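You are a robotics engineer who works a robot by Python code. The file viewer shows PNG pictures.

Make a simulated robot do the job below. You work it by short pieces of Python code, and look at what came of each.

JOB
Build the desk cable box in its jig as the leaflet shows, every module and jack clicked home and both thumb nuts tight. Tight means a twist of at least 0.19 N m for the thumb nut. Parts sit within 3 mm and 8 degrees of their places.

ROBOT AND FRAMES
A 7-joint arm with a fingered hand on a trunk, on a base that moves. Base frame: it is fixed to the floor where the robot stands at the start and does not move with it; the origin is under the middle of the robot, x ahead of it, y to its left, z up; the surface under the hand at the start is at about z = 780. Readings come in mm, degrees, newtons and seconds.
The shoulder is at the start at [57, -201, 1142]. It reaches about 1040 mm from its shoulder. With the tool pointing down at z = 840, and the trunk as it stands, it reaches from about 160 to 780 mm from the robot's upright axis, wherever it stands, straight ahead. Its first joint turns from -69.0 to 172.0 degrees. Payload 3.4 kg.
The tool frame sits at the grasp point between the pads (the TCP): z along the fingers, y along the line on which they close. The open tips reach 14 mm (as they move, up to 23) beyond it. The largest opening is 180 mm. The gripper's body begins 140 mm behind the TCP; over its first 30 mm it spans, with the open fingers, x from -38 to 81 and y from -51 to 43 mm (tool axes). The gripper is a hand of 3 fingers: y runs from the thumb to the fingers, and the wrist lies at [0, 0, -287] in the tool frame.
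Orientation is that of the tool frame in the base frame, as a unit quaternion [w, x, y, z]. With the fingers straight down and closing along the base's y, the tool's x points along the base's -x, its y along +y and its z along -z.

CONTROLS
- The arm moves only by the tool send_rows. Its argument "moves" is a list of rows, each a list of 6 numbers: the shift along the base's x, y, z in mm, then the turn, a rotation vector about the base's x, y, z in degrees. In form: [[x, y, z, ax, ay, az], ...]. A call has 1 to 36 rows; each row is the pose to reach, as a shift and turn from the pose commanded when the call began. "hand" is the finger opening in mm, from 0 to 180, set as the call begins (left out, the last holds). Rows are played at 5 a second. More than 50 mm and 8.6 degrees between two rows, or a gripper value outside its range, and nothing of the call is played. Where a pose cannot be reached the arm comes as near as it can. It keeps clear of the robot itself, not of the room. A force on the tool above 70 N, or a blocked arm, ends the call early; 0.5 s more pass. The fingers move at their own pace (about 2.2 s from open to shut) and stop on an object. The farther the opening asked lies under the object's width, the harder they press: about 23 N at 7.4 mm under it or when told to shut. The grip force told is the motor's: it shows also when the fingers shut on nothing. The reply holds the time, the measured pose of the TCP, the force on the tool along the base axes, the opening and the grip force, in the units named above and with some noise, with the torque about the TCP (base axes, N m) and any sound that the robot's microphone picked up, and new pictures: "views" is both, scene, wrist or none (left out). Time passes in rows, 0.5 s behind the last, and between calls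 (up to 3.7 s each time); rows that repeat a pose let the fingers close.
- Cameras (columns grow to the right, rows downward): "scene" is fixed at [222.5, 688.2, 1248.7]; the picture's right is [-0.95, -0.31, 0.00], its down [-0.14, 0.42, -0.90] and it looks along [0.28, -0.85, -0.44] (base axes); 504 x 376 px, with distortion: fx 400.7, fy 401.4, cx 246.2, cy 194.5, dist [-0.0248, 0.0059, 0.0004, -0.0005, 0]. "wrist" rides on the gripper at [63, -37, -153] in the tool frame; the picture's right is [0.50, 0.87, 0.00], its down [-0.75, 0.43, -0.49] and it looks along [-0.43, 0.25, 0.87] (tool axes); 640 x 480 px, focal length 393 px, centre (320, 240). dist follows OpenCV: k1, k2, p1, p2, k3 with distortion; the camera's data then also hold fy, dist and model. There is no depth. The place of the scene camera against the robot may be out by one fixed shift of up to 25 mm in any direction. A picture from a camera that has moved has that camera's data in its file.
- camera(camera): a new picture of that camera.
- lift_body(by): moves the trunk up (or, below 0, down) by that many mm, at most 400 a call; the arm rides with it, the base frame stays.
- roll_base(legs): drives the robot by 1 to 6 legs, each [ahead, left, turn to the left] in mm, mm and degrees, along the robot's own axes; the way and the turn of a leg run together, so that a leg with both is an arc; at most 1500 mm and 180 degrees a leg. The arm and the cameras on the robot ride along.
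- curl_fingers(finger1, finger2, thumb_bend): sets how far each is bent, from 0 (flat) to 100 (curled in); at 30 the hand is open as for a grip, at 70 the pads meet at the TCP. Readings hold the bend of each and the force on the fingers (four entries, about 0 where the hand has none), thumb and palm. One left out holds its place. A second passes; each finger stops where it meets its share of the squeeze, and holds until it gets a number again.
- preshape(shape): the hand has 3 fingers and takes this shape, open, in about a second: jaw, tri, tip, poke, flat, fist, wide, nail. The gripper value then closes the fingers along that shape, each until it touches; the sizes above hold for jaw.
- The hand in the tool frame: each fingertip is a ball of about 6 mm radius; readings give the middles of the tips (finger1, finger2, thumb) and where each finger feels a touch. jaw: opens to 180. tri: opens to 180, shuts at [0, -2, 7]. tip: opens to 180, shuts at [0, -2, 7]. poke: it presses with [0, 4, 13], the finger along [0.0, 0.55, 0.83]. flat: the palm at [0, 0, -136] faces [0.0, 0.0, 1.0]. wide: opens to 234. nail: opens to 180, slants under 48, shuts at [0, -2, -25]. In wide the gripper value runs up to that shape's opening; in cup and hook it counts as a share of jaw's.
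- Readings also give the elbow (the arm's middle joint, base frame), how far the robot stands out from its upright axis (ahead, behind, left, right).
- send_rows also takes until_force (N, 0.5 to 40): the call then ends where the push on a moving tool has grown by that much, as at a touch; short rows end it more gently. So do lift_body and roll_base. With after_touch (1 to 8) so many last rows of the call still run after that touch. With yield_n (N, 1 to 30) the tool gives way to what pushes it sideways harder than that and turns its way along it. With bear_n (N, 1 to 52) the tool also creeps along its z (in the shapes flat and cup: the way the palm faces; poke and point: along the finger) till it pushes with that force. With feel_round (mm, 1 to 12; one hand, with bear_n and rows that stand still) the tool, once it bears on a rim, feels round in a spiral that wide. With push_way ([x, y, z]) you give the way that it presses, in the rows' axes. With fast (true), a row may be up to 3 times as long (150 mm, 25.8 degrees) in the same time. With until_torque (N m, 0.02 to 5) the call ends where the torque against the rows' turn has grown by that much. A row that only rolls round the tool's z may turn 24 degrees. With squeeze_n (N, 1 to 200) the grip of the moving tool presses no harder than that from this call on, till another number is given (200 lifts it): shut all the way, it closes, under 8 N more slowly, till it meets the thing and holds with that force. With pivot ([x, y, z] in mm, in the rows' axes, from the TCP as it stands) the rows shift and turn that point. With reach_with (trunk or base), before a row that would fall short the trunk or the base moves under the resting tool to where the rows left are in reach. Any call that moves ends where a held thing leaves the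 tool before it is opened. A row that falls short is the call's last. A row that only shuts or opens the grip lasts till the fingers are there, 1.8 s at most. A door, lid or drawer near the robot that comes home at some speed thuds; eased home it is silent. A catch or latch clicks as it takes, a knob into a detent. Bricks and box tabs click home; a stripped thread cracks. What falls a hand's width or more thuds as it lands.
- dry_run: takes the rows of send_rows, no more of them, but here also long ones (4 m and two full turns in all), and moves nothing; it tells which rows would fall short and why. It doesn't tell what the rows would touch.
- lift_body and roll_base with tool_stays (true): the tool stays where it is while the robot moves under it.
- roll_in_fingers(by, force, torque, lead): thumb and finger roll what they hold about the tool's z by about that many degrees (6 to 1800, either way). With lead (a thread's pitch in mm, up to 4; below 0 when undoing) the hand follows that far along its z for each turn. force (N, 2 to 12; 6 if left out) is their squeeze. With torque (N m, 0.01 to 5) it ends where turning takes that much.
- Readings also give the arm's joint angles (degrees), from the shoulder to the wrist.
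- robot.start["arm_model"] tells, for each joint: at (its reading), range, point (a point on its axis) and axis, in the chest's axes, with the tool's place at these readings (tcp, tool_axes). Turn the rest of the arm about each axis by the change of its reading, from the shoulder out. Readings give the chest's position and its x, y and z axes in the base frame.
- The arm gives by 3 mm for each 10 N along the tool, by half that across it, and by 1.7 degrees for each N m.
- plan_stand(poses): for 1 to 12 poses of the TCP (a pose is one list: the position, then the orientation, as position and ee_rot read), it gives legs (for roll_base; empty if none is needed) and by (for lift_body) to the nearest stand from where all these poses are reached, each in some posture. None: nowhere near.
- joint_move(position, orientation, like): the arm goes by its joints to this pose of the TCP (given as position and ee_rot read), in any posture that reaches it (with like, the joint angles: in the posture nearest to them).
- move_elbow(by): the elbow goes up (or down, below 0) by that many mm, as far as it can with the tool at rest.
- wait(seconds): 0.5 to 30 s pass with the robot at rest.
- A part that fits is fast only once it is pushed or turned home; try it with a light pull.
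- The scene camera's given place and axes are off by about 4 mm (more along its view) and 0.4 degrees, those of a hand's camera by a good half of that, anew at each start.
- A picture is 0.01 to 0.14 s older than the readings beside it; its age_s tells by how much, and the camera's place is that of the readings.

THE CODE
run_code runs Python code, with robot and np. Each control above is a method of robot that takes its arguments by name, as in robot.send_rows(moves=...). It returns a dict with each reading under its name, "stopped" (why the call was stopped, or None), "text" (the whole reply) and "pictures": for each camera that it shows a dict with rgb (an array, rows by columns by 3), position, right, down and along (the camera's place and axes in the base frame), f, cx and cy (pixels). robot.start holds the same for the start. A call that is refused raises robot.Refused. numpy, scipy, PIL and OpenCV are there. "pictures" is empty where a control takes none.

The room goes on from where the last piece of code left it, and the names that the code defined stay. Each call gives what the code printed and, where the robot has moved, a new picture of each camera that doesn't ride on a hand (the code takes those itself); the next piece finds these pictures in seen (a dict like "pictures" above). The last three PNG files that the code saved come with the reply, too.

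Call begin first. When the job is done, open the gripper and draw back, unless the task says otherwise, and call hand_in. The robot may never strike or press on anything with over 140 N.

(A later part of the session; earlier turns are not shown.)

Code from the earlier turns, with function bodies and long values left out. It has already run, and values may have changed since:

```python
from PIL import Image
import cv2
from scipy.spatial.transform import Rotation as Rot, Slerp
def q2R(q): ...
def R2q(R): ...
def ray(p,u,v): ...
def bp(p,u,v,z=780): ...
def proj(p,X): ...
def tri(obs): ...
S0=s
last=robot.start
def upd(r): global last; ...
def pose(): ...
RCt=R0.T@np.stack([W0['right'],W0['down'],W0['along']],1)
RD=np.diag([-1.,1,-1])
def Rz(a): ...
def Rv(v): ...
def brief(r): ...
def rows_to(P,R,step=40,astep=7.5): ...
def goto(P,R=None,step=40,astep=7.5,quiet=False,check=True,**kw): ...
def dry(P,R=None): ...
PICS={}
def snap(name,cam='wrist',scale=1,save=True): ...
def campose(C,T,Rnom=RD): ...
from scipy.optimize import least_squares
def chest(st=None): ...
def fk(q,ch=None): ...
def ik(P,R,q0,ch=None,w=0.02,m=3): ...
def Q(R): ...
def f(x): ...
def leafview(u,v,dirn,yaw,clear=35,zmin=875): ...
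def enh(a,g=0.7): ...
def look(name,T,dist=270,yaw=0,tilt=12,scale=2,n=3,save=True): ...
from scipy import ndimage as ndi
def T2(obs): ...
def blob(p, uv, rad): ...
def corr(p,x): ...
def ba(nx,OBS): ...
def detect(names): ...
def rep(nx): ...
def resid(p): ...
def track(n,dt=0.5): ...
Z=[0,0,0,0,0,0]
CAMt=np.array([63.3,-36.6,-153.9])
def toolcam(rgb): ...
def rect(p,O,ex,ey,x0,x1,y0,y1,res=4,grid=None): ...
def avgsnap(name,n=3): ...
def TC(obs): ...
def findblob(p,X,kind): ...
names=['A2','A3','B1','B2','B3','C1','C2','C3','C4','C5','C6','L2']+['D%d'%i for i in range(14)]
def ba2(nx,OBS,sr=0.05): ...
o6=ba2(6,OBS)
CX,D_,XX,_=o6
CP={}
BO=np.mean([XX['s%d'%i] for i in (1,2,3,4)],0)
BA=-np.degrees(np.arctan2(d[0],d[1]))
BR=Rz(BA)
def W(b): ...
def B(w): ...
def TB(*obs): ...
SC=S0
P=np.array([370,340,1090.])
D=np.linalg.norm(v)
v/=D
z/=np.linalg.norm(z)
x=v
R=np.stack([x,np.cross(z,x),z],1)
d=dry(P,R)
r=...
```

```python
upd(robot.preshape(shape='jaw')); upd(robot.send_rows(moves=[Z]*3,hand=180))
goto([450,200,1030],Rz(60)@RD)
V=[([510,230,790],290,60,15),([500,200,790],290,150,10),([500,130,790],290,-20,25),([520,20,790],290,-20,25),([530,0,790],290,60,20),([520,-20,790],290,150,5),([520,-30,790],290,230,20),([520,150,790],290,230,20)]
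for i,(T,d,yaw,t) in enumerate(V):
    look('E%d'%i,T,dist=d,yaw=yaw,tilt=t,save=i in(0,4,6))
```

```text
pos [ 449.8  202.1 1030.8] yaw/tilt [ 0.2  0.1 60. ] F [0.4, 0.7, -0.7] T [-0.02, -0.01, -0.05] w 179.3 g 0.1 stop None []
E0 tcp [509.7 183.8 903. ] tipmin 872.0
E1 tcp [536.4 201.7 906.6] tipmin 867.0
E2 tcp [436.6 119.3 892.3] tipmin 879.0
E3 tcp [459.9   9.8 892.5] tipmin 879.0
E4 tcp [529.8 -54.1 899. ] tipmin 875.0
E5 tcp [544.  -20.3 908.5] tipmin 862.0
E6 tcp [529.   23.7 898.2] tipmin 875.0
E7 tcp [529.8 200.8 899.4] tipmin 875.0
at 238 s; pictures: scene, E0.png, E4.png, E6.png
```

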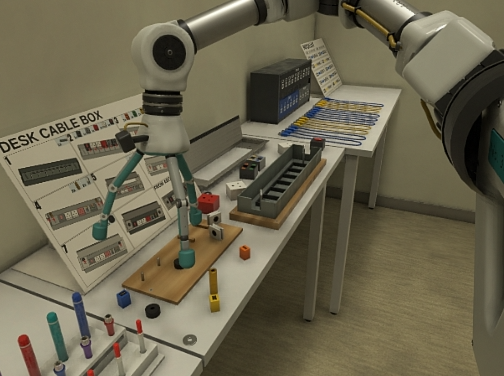

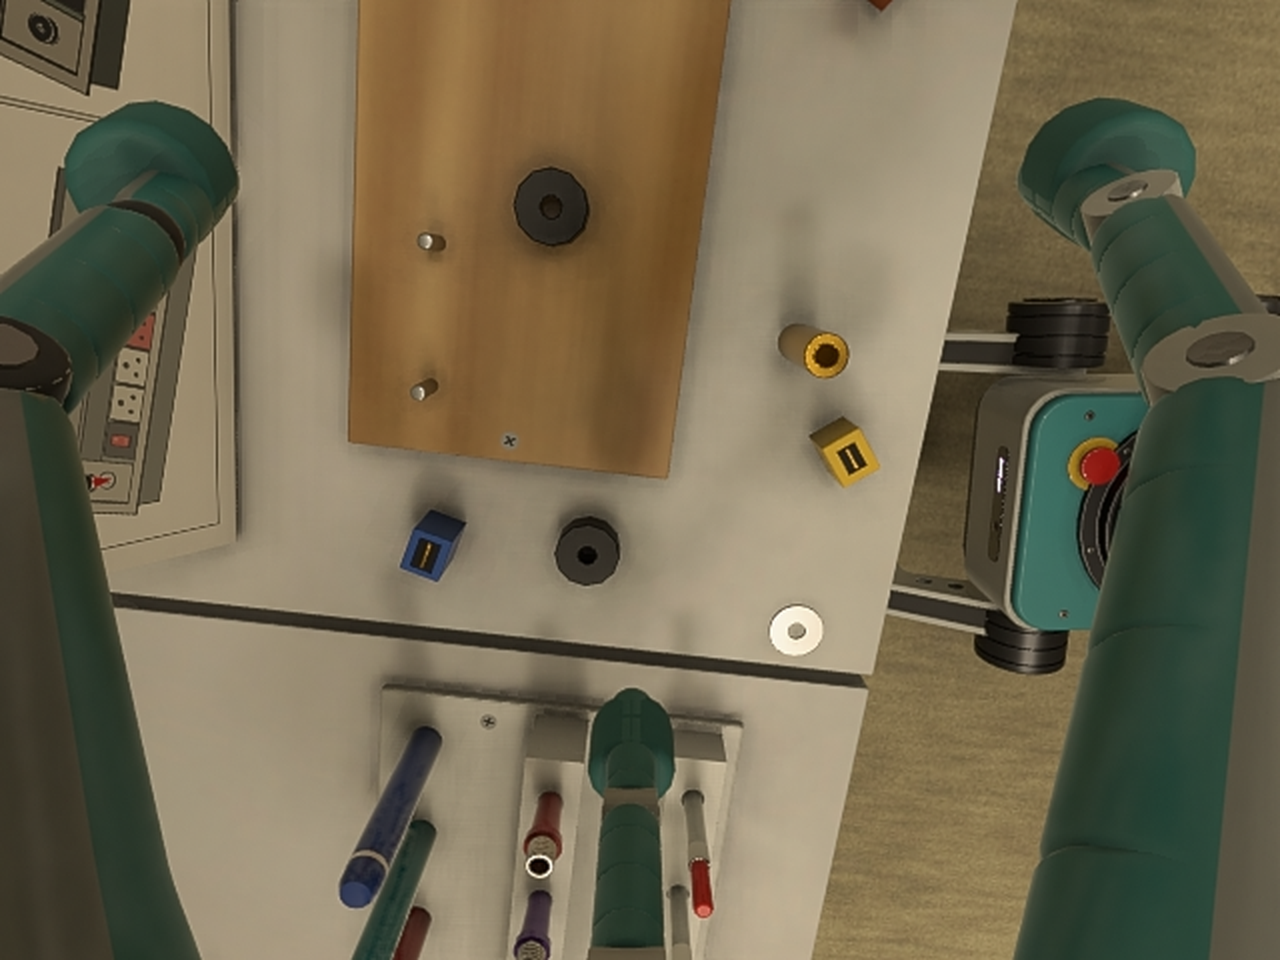

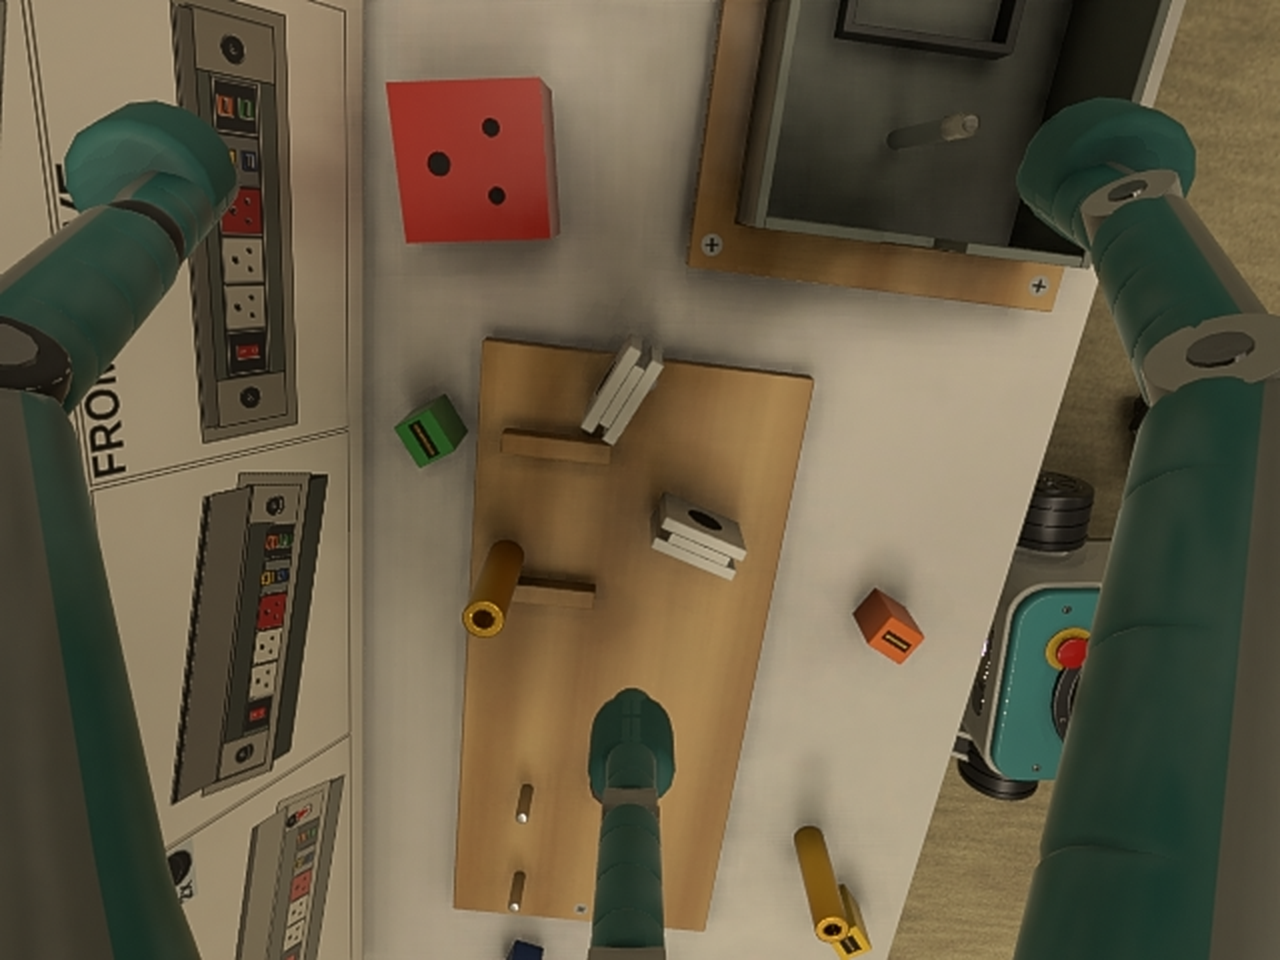

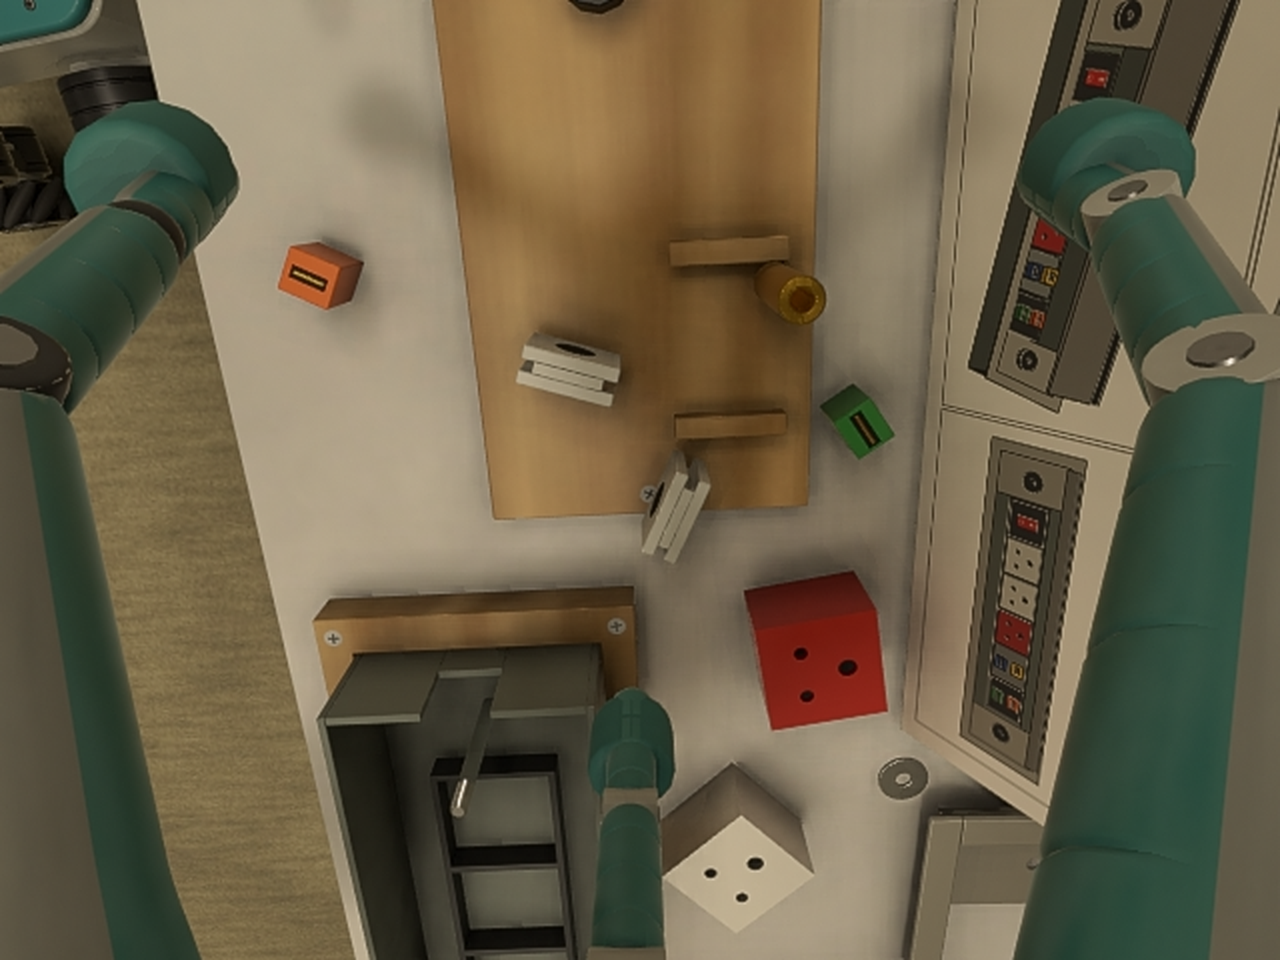

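```python
def RB(yaw=0): return Rz(BA+yaw)@RD
def gob(b,yaw=None,R=None,**kw):
    if R is None and yaw is not None: R=RB(yaw)
    kw.setdefault('quiet',True)
    return goto(W(b),R,**kw)
def bb(r=None):
    r=r or last
    P=B(r['position']); rv=Rot.from_matrix(BR.T@q2R(r['ee_rot'])@RD.T)
    yaw=np.degrees(np.arctan2(rv.as_matrix()[1,0],rv.as_matrix()[0,0])); zt=(BR.T@q2R(r['ee_rot']))[:,2]
    snd=[l for l in r['text'].split('\n') if any(w in l.lower() for w in('sound','hear','click','thud','crack'))]
    print('B',P,'yaw %.1f'%yaw,'lean',np.degrees(zt[:2]),'F',np.array(r['force'])@BR,'T',np.round(np.array(r['torque'])@BR,2).tolist(),'w',r['gripper_width'],'g',r['grasp_force'],'ff',r['finger forces'],'| stop:',r['stopped'],snd)
def rel(d=(0,0,0),rv=(0,0,0),n=None,hold=1,**kw):
    d=BR@np.array(d,float); rv=BR@np.array(rv,float)
    n=n or int(max(1,np.ceil(np.linalg.norm(d)/20),np.ceil(np.linalg.norm(rv)/7)))
    rows=[list(d*i/n)+list(rv*i/n) for i in range(1,n+1)]
    return upd(robot.send_rows(moves=rows+[rows[-1]]*hold,**kw))
def hand(w,n=4,**kw): return upd(robot.send_rows(moves=[Z]*n,hand=w,**kw))
STATIC=['s1','s2','s3','s4']
def loc(p,use=None,verbose=False):
    q=corr(p,CX); 
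    for it,tol in enumerate((5,1.5)):
        O=[]
        for k in (use or XX):
            b=findblob(q,XX[k],k[0])
            if b is not None and np.linalg.norm(b[0]-proj(q,XX[k]))<tol: O.append((k,b[0]))
        if not O: break
        q0=corr(p,CX); X=np.array([XX[k] for k,_ in O]); uv=np.array([u for _,u in O])
        s=least_squares(lambda d:np.r_[((proj(q0,X-d)-uv)/.12).ravel(),d/.6],np.zeros(3),loss='soft_l1')
        q=dict(q0); q['position']=q0['position']+s.x
        if verbose and it: print('loc',[k for k,_ in O],s.x,'res %.2f'%(s.fun[:-3].std()*.12))
    return q
def toolpose(q):
    Rc=np.stack([q['right'],q['down'],q['along']],1)@Rot.from_rotvec(CX[3:6],degrees=True).as_matrix().T
    Rt=Rc@RCt.T
    return q['position']-Rc@CX[:3]-Rt@CAMt,Rt
# better mount rotation from all pictures
Rs=[q2R(PICS[n]['state']['ee_rot']).T@np.stack([PICS[n]['right'],PICS[n]['down'],PICS[n]['along']],1) for n in PICS if n[0] in 'DE']
RCt=Rot.from_matrix(np.array(Rs)).mean().as_matrix()
CAMt=np.mean([q2R(PICS[n]['state']['ee_rot']).T@(PICS[n]['position']-PICS[n]['state']['position']) for n in PICS if n[0] in 'DE'],0); print(np.round(CAMt,2).tolist())
gob([-35,280,950],180); hand(20,8)
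gob([-35,280,830],180); bb()
r=rel([0,0,-45],n=30,until_force=1.5); bb()
r=upd(robot.wait(seconds=.6)); bb(); print(r['fingertips']); print(r['text'])
p=avgsnap('t'); q=loc(p,verbose=True); print(B(toolpose(q)[0]))
Image.fromarray(p['rgb']).resize((1280,960),Image.LANCZOS).save('a.png')
```

```text
[63.49, -36.78, -153.63]
B [-33.7 279.6 829. ] yaw -179.7 lean [-0.3 -0. ] F [0.7 0.6 0.8] T [0.02, -0.01, 0.0] w 20.2 g 0.1 ff [0.0, 0.0, 0.0, 0.0, 0.0, 0.0] | stop: None []
B [-34.  279.6 795. ] yaw -179.7 lean [-0.2 -0. ] F [-0.8 -1.6  1.2] T [-0.03, -0.03, 0.02] w 20.7 g 0.0 ff [0.7, 0.1, 0.0, 0.0, 0.5, 0.0] | stop: stopped in row 27: the force on the tool changed by as much as was asked; the commanded pose now lies on the row's line, as far along as the tool got []
B [-34.1 279.6 795. ] yaw -179.7 lean [-0.2 -0. ] F [ 0.3 -0.1  1.2] T [-0.04, -0.02, -0.03] w 20.7 g 0.0 ff [1.8, 0.0, 0.0, 0.1, 0.1, 0.1] | stop: None []
[[13.6, 8.0, 7.1], [-13.6, 8.6, 7.0], [0.5, -16.2, 6.8]]
time_s: 252.3
position: [424.1, -8.2, 795.0]
ee_rot: [0.0, 0.998, -0.057, -0.002]
force: [0.3, -0.1, 1.2]
mean force: [0.45, 0.01, 1.14]
torque: [-0.04, -0.02, -0.03]
gripper_width: 20.7
grasp_force: 0.0
shape: jaw
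bend: [66.0, 65.0, 65.0]
finger forces: [1.8, 0.0, 0.0, 0.1, 0.1, 0.1]
fingertips: [[13.6, 8.0, 7.1], [-13.6, 8.6, 7.0], [0.5, -16.2, 6.8]]
touch: [[13.4, 8.2, 14.4], -, -]
joint angles: [-24.5, 98.9, 19.6, 116.7, -89.3, 75.3, -52.2]
elbow: [147.8, -208.6, 1175.4]
trunk travel left (down, up): [-242.0, 301.0]
robot x, y, heading: [15.1, 365.3, 0.8]
stands out: [494.0, 270.0, 264.0, 662.0]
chest position: [59.3, 362.4, 1135.0]
chest axes: [[0.9906, 0.0134, -0.1364], [-0.0127, 0.9999, 0.0058], [0.1364, -0.004, 0.9906]]
loc ['s3', 's4'] [0.5 0.4 0. ] res 0.22
[-33.2 280.  794.9]
at 253 s; pictures: scene, a.png
```

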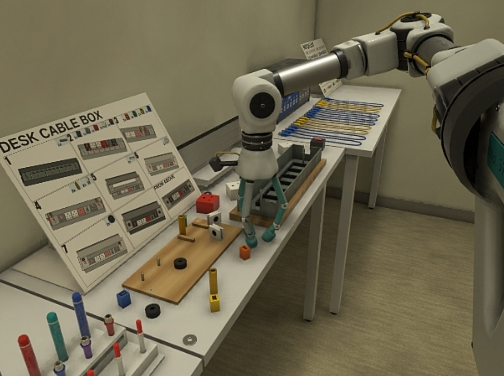

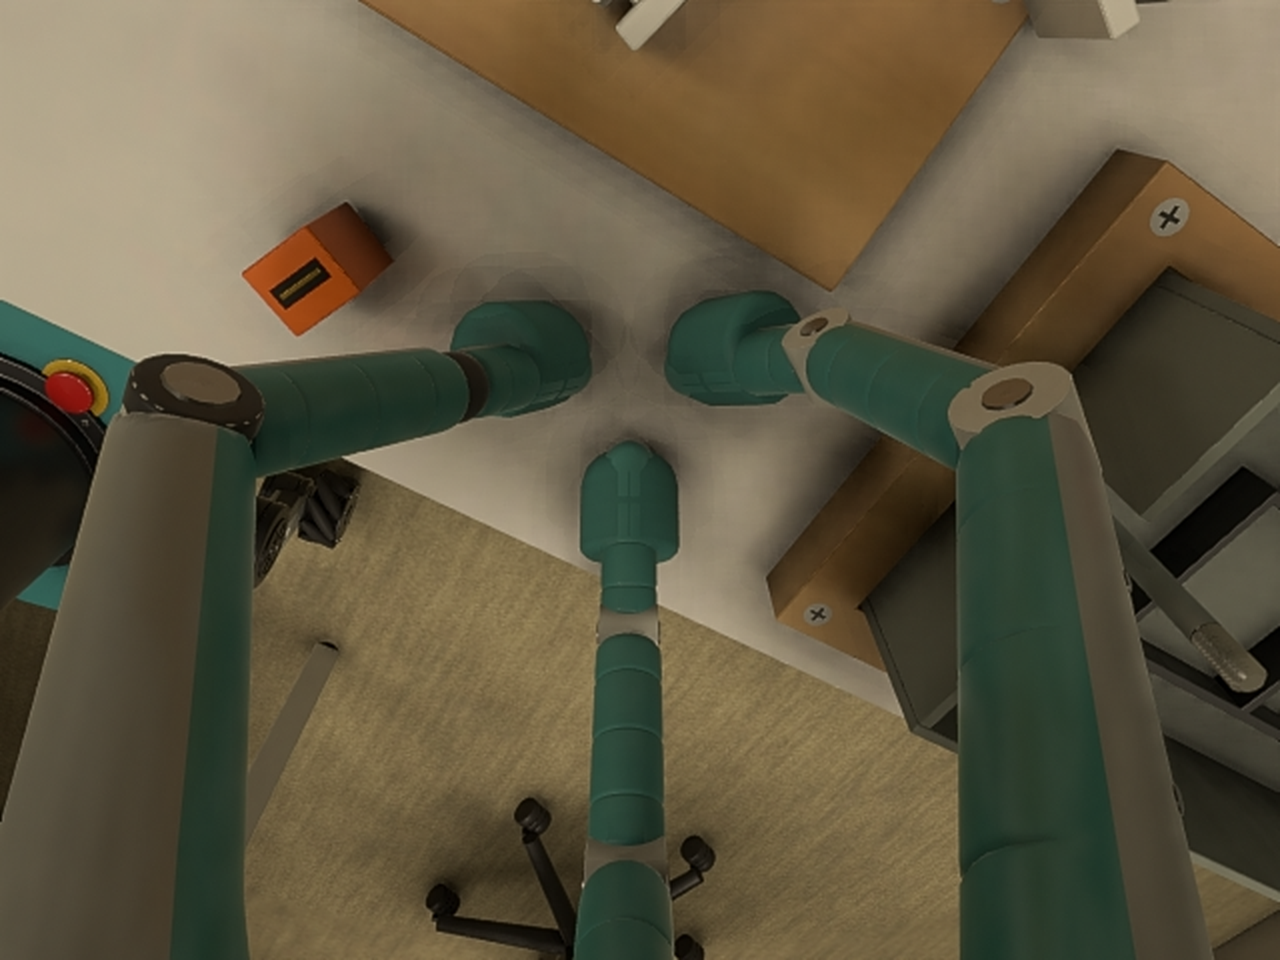

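```python
rel([0,0,120],n=4)
upd(robot.preshape(shape='nail')); hand(30,10)
gob([-35,280,800],180); bb()
r=rel([0,0,-45],n=30,until_force=2.5); bb()
r=upd(robot.wait(seconds=.6)); bb(); print(r['fingertips'],r.get('touch'))
p=avgsnap('t'); q=loc(p,verbose=True); print(B(toolpose(q)[0]))
Image.fromarray(p['rgb']).resize((1280,960),Image.LANCZOS).save('a.png')
s_=robot.camera(camera='scene')['pictures']['scene']; Image.fromarray(s_['rgb'][170:290,200:320]).resize((840,840),Image.LANCZOS).save('b.png')
r=rel([0,0,-1.5],n=3); bb(); print(r['fingertips'],r.get('touch'))
rel([0,0,150],n=5)
```

```text
B [-35.3 280.1 803.1] yaw 179.7 lean [ 0.5 -0.2] F [-0.  -0.8 -0.3] T [0.01, 0.0, 0.02] w 29.1 g 0.1 ff [0.1, 0.0, 0.1, 0.1, 0.0, 0.1] | stop: None []
B [-35.2 281.1 761.5] yaw 179.7 lean [ 0.5 -0.2] F [0.7 0.5 1. ] T [0.06, -0.0, 0.0] w 30.1 g 0.0 ff [0.0, 0.1, 0.1, 0.0, 1.2, 0.0] | stop: stopped in row 28: the force on the tool changed by as much as was asked; the commanded pose now lies on the row's line, as far along as the tool got []
B [-35.4 280.8 761.8] yaw 179.7 lean [ 0.5 -0.1] F [1.3 0.5 1. ] T [0.05, -0.02, -0.06] w 30.1 g 0.0 ff [0.0, 0.1, 0.0, 0.1, 1.6, 0.1] | stop: None []
[[19.2, 10.8, -24.5], [-17.9, 9.2, -25.8], [0.5, -22.5, -25.4]] [None, None, [-0.9, -21.3, -17.0]]
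loc ['s4'] [ 0.5 -0.  -0.4] res 0.01
[-34.5 280.7 763.2]
B [-35.4 281.3 761.2] yaw 179.9 lean [0.2 0.1] F [-0.4  0.2  4.2] T [0.1, 0.03, -0.02] w 30.0 g 0.1 ff [0.0, 0.0, 0.0, 0.0, 4.6, 0.1] | stop: None []
[[19.2, 10.8, -24.5], [-17.9, 9.2, -25.8], [0.3, -21.6, -25.7]] [None, None, [-0.2, -20.6, -18.1]]
at 270 s; pictures: scene, a.png, b.png
```

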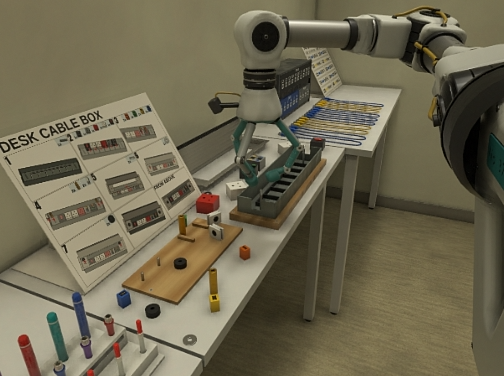

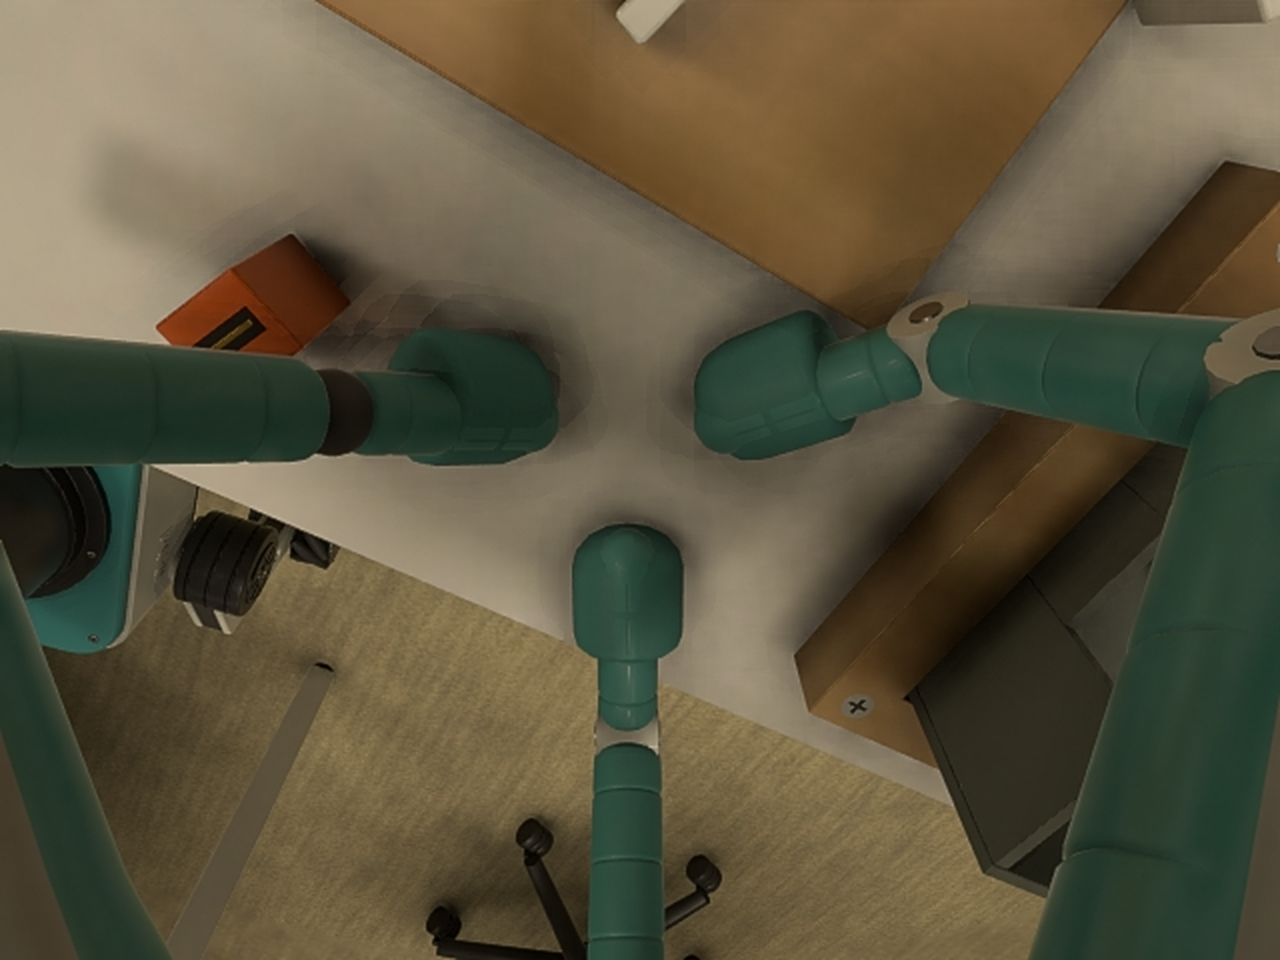

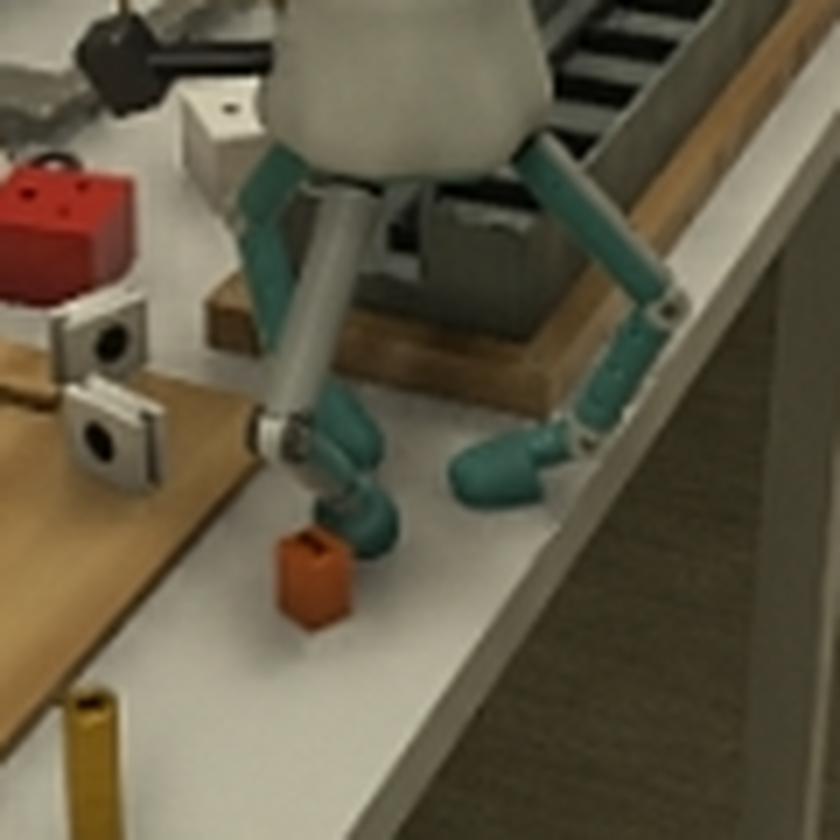

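```python
def ortho(p,b0,b1,a0,a1,z,res=8,grid=None,g=0.7):
    # picture: up = back (+b), right = -a ; x labels are -a
    im=rect(p,W([0,0,z]),-BR[:,1],BR[:,0],-a1,-a0,b0,b1,res,grid)
    return enh(im,g) if g else im
for n in CP: print(n,B(CP[n]['position']),end='; ')
Image.fromarray(np.vstack([ortho(CP['D0'],-50,50,40,215,800,9,10)])).save('a.png')
Image.fromarray(np.vstack([ortho(CP['D3'],-50,50,-215,-40,800,9,10)])).save('b.png')
```

```text
A2 [  -0.4  291.  1097. ]; A3 [  28.3  134.7 1095.1]; B1 [  11.8  -37.5 1125.4]; B2 [   5.4 -205.1 1121. ]; B3 [  -4.1 -324.2 1121.4]; C1 [  78.1 -294.1 1113. ]; C2 [ 180.6 -174.1 1111.4]; C3 [  75.2  -16.6 1103.1]; C4 [  55.   152.4 1102.5]; C5 [ 160.8   56.3 1113.9]; C6 [  59.   -41.3 1102.7]; L2 [   9.8  262.1 1031.5]; D0 [  14.    66.4 1113.3]; D1 [  40.  -207.5 1057.3]; D2 [  58.7 -193.6 1099.1]; D3 [  40.3 -128.1 1103.4]; D4 [ 220.7  -15.  1061. ]; D5 [  57.4  124.6 1102.9]; D6 [ 113.2  245.4 1063.4]; D7 [  28.1  -10.4 1098.2]; D8 [  23.6  -41.2 1051. ]; D9 [ 148.8 -114.1 1077. ]; D10 [ -35.8 -275.2 1066. ]; D11 [-148.2 -126.7 1036.3]; D12 [-104.4   59.1 1064.6]; D13 [  -2.4   63.7 1097.5];
at 270 s; pictures: a.png, b.png
```

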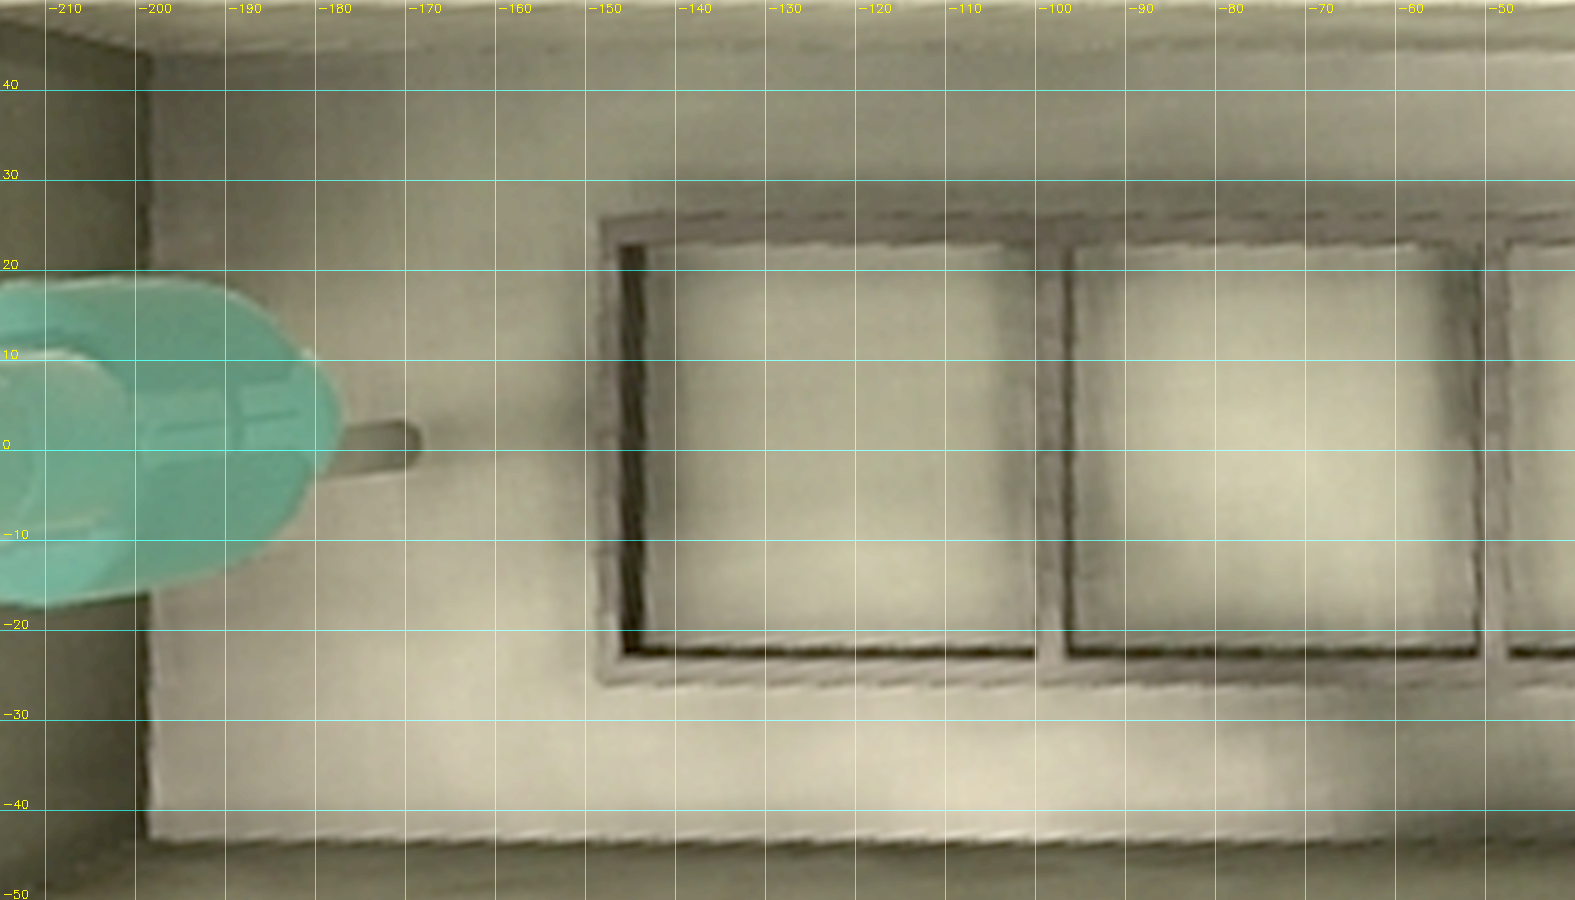

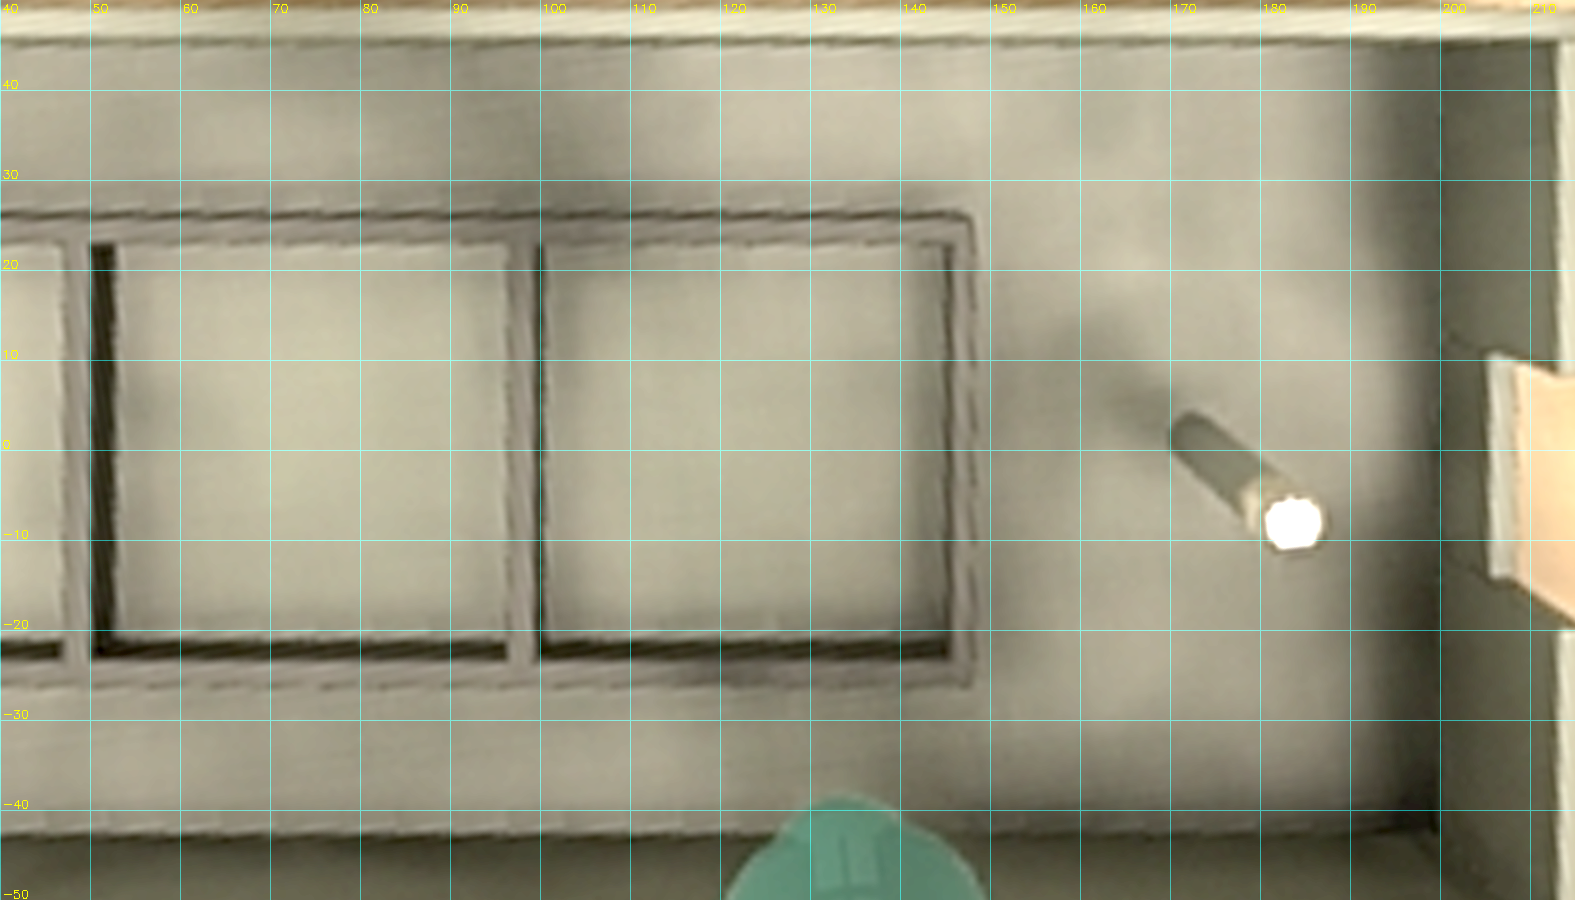

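```python
def fingermask(rgb):
    a=cv2.GaussianBlur(rgb,(5,5),0).astype(float)
    m=(a[...,1]>a[...,0]*1.25)&(a[...,2]>a[...,0]*1.08)&(a[...,2]>a[...,1]*.62)&(a[...,2]<a[...,1]*1.05)
    return ndi.binary_dilation(ndi.binary_opening(m,iterations=1),iterations=5)
def prep(p):
    if 'g' not in p:
        p['g']=[ndi.gaussian_filter(np.sqrt(p['rgb'][...,i].astype(float)+4),.6) for i in range(3)]
        p['mask']=fingermask(p['rgb'])
    return p
def segpts(segs,step=1.5,trim=1.5):
    # returns list of (seg index, t)
    out=[]
    for i,s_ in enumerate(segs):
        L=np.linalg.norm(np.array(s_[1])-s_[0]); n=max(2,int((L-2*trim)/step))
        out+=[(i,t) for t in np.linspace(trim/L,1-trim/L,n)]
    return np.array([o[0] for o in out]),np.array([o[1] for o in out])
def measure(p,uv,nrm,w,thr=.25):
    prep(p); ts=np.arange(-w-.5,w+.51,.25)
    U=uv[:,None,:]+ts[None,:,None]*nrm[:,None,:]-.5
    prof=np.stack([ndi.map_coordinates(g,[U[...,1],U[...,0]],order=1,mode='nearest') for g in p['g']],-1)
    gr=np.linalg.norm(prof[:,4:]-prof[:,:-4],axis=-1)/np.sqrt(3); tt=ts[2:-2]
    i=np.argmax(gr*(1-.3*(tt/w)**2),1); ar=np.arange(len(uv))
    ok=(i>0)&(i<len(tt)-1)&(gr[ar,i]>thr)
    wt=np.clip(gr-.7*gr[ar,i][:,None],0,None)*(abs(tt[None]-tt[i][:,None])<=1.01)
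    off=(wt*tt).sum(1)/np.maximum(wt.sum(1),1e-9)
    ii=np.clip(uv.astype(int),0,[639,479])
    ok&=(uv[:,0]>4)&(uv[:,0]<635)&(uv[:,1]>4)&(uv[:,1]<475)&~p['mask'][ii[:,1],ii[:,0]]
    return off,ok,np.clip(gr[ar,i],0,1.)
def fit(pics,model,x0,sig,ws=(4,2.5,1.5),vis=None,step=1.5,show=None,thr=.25,verbose=True):
    # model(x,j)-> array of segments (n,2,3) in world for picture j
    x0=np.array(x0,float);x=x0.copy();sig=np.array(sig,float)
    for w in ws:
        data=[]
        for j,p in enumerate(pics):
            S=np.array(model(x,j)); si,t=segpts(S,step)
            X=S[si,0]+(S[si,1]-S[si,0])*t[:,None]
            uv=proj(p,X); d=proj(p,X+.01*(S[si,1]-S[si,0]))-uv; d/=np.linalg.norm(d,axis=1)[:,None]; nrm=d[:,::-1]*[1,-1]
            off,ok,st=measure(p,uv,nrm,w,thr)
            ok&=(X-p['position'])@p['along']>30
            if vis is not None: ok&=vis(p,X,si,x,j)
            data.append((si[ok],t[ok],uv[ok]+nrm[ok]*off[ok,None],nrm[ok],np.sqrt(st[ok])))
        def f(x):
            o=[]
            for j,(p,(si,t,m,nrm,st)) in enumerate(zip(pics,data)):
                S=np.array(model(x,j)); X=S[si,0]+(S[si,1]-S[si,0])*t[:,None]
                o.append(((proj(p,X)-m)*nrm).sum(1)*st/.3)
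            return np.concatenate(o)
        n=len(f(x))
        def g(x):
            r=f(x); c=1.0 if w<2 else 2.5
            return np.r_[np.sign(r)*c*np.sqrt(np.log1p((r/c)**2)),(x-x0)/sig]
        s=least_squares(g,x,x_scale=np.minimum(sig,1),diff_step=None); x=s.x
    r=f(x)*.3
    if verbose: print('fit',np.round(x,2).tolist(),'n',n,'med %.2f'%np.median(abs(r)),'sd',np.round(np.sqrt(np.diag(np.linalg.inv(s.jac.T@s.jac))),2).tolist())
    fit.data=data
    return x
def overlay(p,S,name=None,sc=5,pad=25,pts=None,box=None):
    uv=proj(p,np.array(S).reshape(-1,3))
    if box is None:
        lo=np.clip(uv.min(0)-pad,0,[600,440]).astype(int);hi=np.clip(uv.max(0)+pad,lo+30,[640,480]).astype(int)
    else: lo=np.array(box[:2]);hi=np.array(box[2:])
    im=cv2.resize(enh(p['rgb'][lo[1]:hi[1],lo[0]:hi[0]]),None,fx=sc,fy=sc,interpolation=cv2.INTER_CUBIC)
    for a,b in ((uv-lo)*sc-.5).reshape(-1,2,2):
        cv2.line(im,tuple((a*16).astype(int)),tuple((b*16).astype(int)),(255,0,255),1,cv2.LINE_AA,4)
    if pts is not None:
        for a in (pts-lo)*sc-.5: cv2.circle(im,tuple(a.round().astype(int)),1,(0,255,255),-1)
    if name: Image.fromarray(im).save(name+'.png')
    return im
def montage(ims,name,cols=3):
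    h=max(i.shape[0] for i in ims);w=max(i.shape[1] for i in ims);rows=-(-len(ims)//cols)
    M=np.zeros((h*rows,w*min(cols,len(ims)),3),np.uint8)
    for k,i in enumerate(ims): M[k//cols*h:k//cols*h+i.shape[0],k%cols*w:k%cols*w+i.shape[1]]=i
    Image.fromarray(M).save(name+'.png')
def rectsegs(cx,cy,z,hx,hy,th=0):
    c=np.array([[hx,hy,0],[-hx,hy,0],[-hx,-hy,0],[hx,-hy,0]])@Rz(th).T+[cx,cy,z]
    return np.stack([c,np.roll(c,-1,0)],1)
BAYS=[-122.5,-73.5,-24.5,24.5,73.5,122.5]
def visbox(p,X,si=None,x=None,j=None):
    c=B(p['position']);Xb=B(X); t=(839.5-Xb[:,2])/(c[2]-Xb[:,2]); Y=Xb+(c-Xb)*t[:,None]
    return (Xb[:,2]>837)|((abs(Y[:,0])<43)&(abs(Y[:,1])<201))
def baymodel(x,j):
    S=np.concatenate([rectsegs(0,k*x[4],x[3],x[5],x[5]) for k in (-2.5,-1.5,-.5,.5,1.5,2.5)])
    return W(S@Rz(x[2]).T+[x[0],x[1],0])
def visbay(p,X,si,x,j):
    # only the inner edges whose dark inner face is seen
    c=B(p['position']);Xb=B(X); n=np.array([[0,-1],[1,0],[0,1],[-1,0]])[si%4]
    return visbox(p,X)&(((c-Xb)[:,:2]*n).sum(1)/(c[2]-Xb[:,2])>.15)
pics=[CP[n] for n in CP if n[0] in 'BCD']
xb=fit(pics,baymodel,[0,0,0,800,49,23.1],[1,1,1,2,1,1],ws=(2,1.5,1.5),vis=visbay,step=3)
xr=fit(pics,lambda x,j:W(rectsegs(x[0],x[1],x[3],x[4],x[5],x[2])),[0,0,0,839,47,205],[1,1,1,2,1,1],ws=(1.5,1.2),step=3)
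xr2=fit(pics,lambda x,j:W(rectsegs(x[0],x[1],x[3],x[4],x[5],x[2])),[0,0,0,839,44.6,202.5],[1,1,1,2,1,1],ws=(1.5,1.2),step=3)
MOD={}
def mid(*k): return np.mean([B(XX[i]) for i in k],0)
def ang(v): return np.degrees(np.arctan2(v[1],v[0]))
for n,pre in (('w1','w1'),('w2','w2'),('red','r')):
    e=B(XX[pre+'e']);m=mid(pre+'a',pre+'b');MOD[n]=np.r_[(m+(e-m)*.45)[:2],ang(e-m)]
MOD['grey']=np.r_[mid('y1','y2','b1','b2')[:2],ang(mid('y1','y2')-mid('b1','b2'))]
MOD['black']=np.r_[mid('o1','o2','g1','g2')[:2],ang(mid('o1','o2')-mid('g1','g2'))]
c1=[B(bp(CP['B3'],u/2,v/2,813)) for u,v in ((528,213),(634,262),(589,366),(485,319))]
MOD['sw']=np.r_[np.mean(c1,0)[:2],ang(c1[0]+c1[1]-c1[2]-c1[3])]
ims_=[]
for n,m in MOD.items():
    print(n,m)
    md=lambda x,j:W(rectsegs(x[0],x[1],x[3],x[4],x[5],x[2]))
    x=fit(pics+[CP['A3']],md,np.r_[m,813,22.5,22.5],[2,2,3,2,1,1],ws=(3,1.5,1.5))
    MOD[n]=x[:3]
    ims_.append(overlay(CP['B3' if n in('sw','w1') else 'B1'],md(x,0)))
montage(ims_,'a')
```

```text
fit [0.02, -0.04, -0.01, 801.66, 49.03, 23.05] n 2350 med 0.11 sd [0.01, 0.01, 0.01, 0.03, 0.01, 0.01]
fit [-0.01, -0.04, -0.0, 839.02, 47.83, 205.03] n 4171 med 0.17 sd [0.01, 0.01, 0.0, 0.01, 0.01, 0.01]
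fit [0.04, -0.01, 0.01, 838.9, 45.15, 202.2] n 4264 med 0.13 sd [0.0, 0.01, 0.0, 0.01, 0.0, 0.01]
w1 [  85.9 -263.3   45.2]
fit [85.66, -263.58, 45.12, 812.96, 22.59, 22.58] n 1287 med 0.08 sd [0.01, 0.01, 0.04, 0.03, 0.01, 0.01]
w2 [100.3 100.4  42.9]
fit [100.0, 100.08, 42.94, 813.19, 22.62, 22.62] n 1611 med 0.08 sd [0.01, 0.01, 0.03, 0.02, 0.01, 0.01]
red [132.4 197.8   8.6]
fit [131.96, 197.73, 8.59, 813.03, 22.41, 22.42] n 1013 med 0.10 sd [0.02, 0.02, 0.04, 0.03, 0.01, 0.01]
grey [ 130.4 -103.7   -0.6]
fit [130.33, -103.69, -0.67, 813.03, 22.43, 22.36] n 1696 med 0.13 sd [0.01, 0.01, 0.04, 0.02, 0.01, 0.01]
black [123.5 -33.1   8.9]
fit [123.42, -33.1, 8.82, 812.83, 22.4, 22.38] n 2078 med 0.14 sd [0.01, 0.01, 0.03, 0.02, 0.01, 0.01]
sw [   2.5 -355.  -177.5]
fit [2.87, -355.86, -177.68, 811.52, 22.45, 21.92] n 734 med 0.16 sd [0.02, 0.03, 0.06, 0.04, 0.02, 0.02]
at 270 s; pictures: a.png
```

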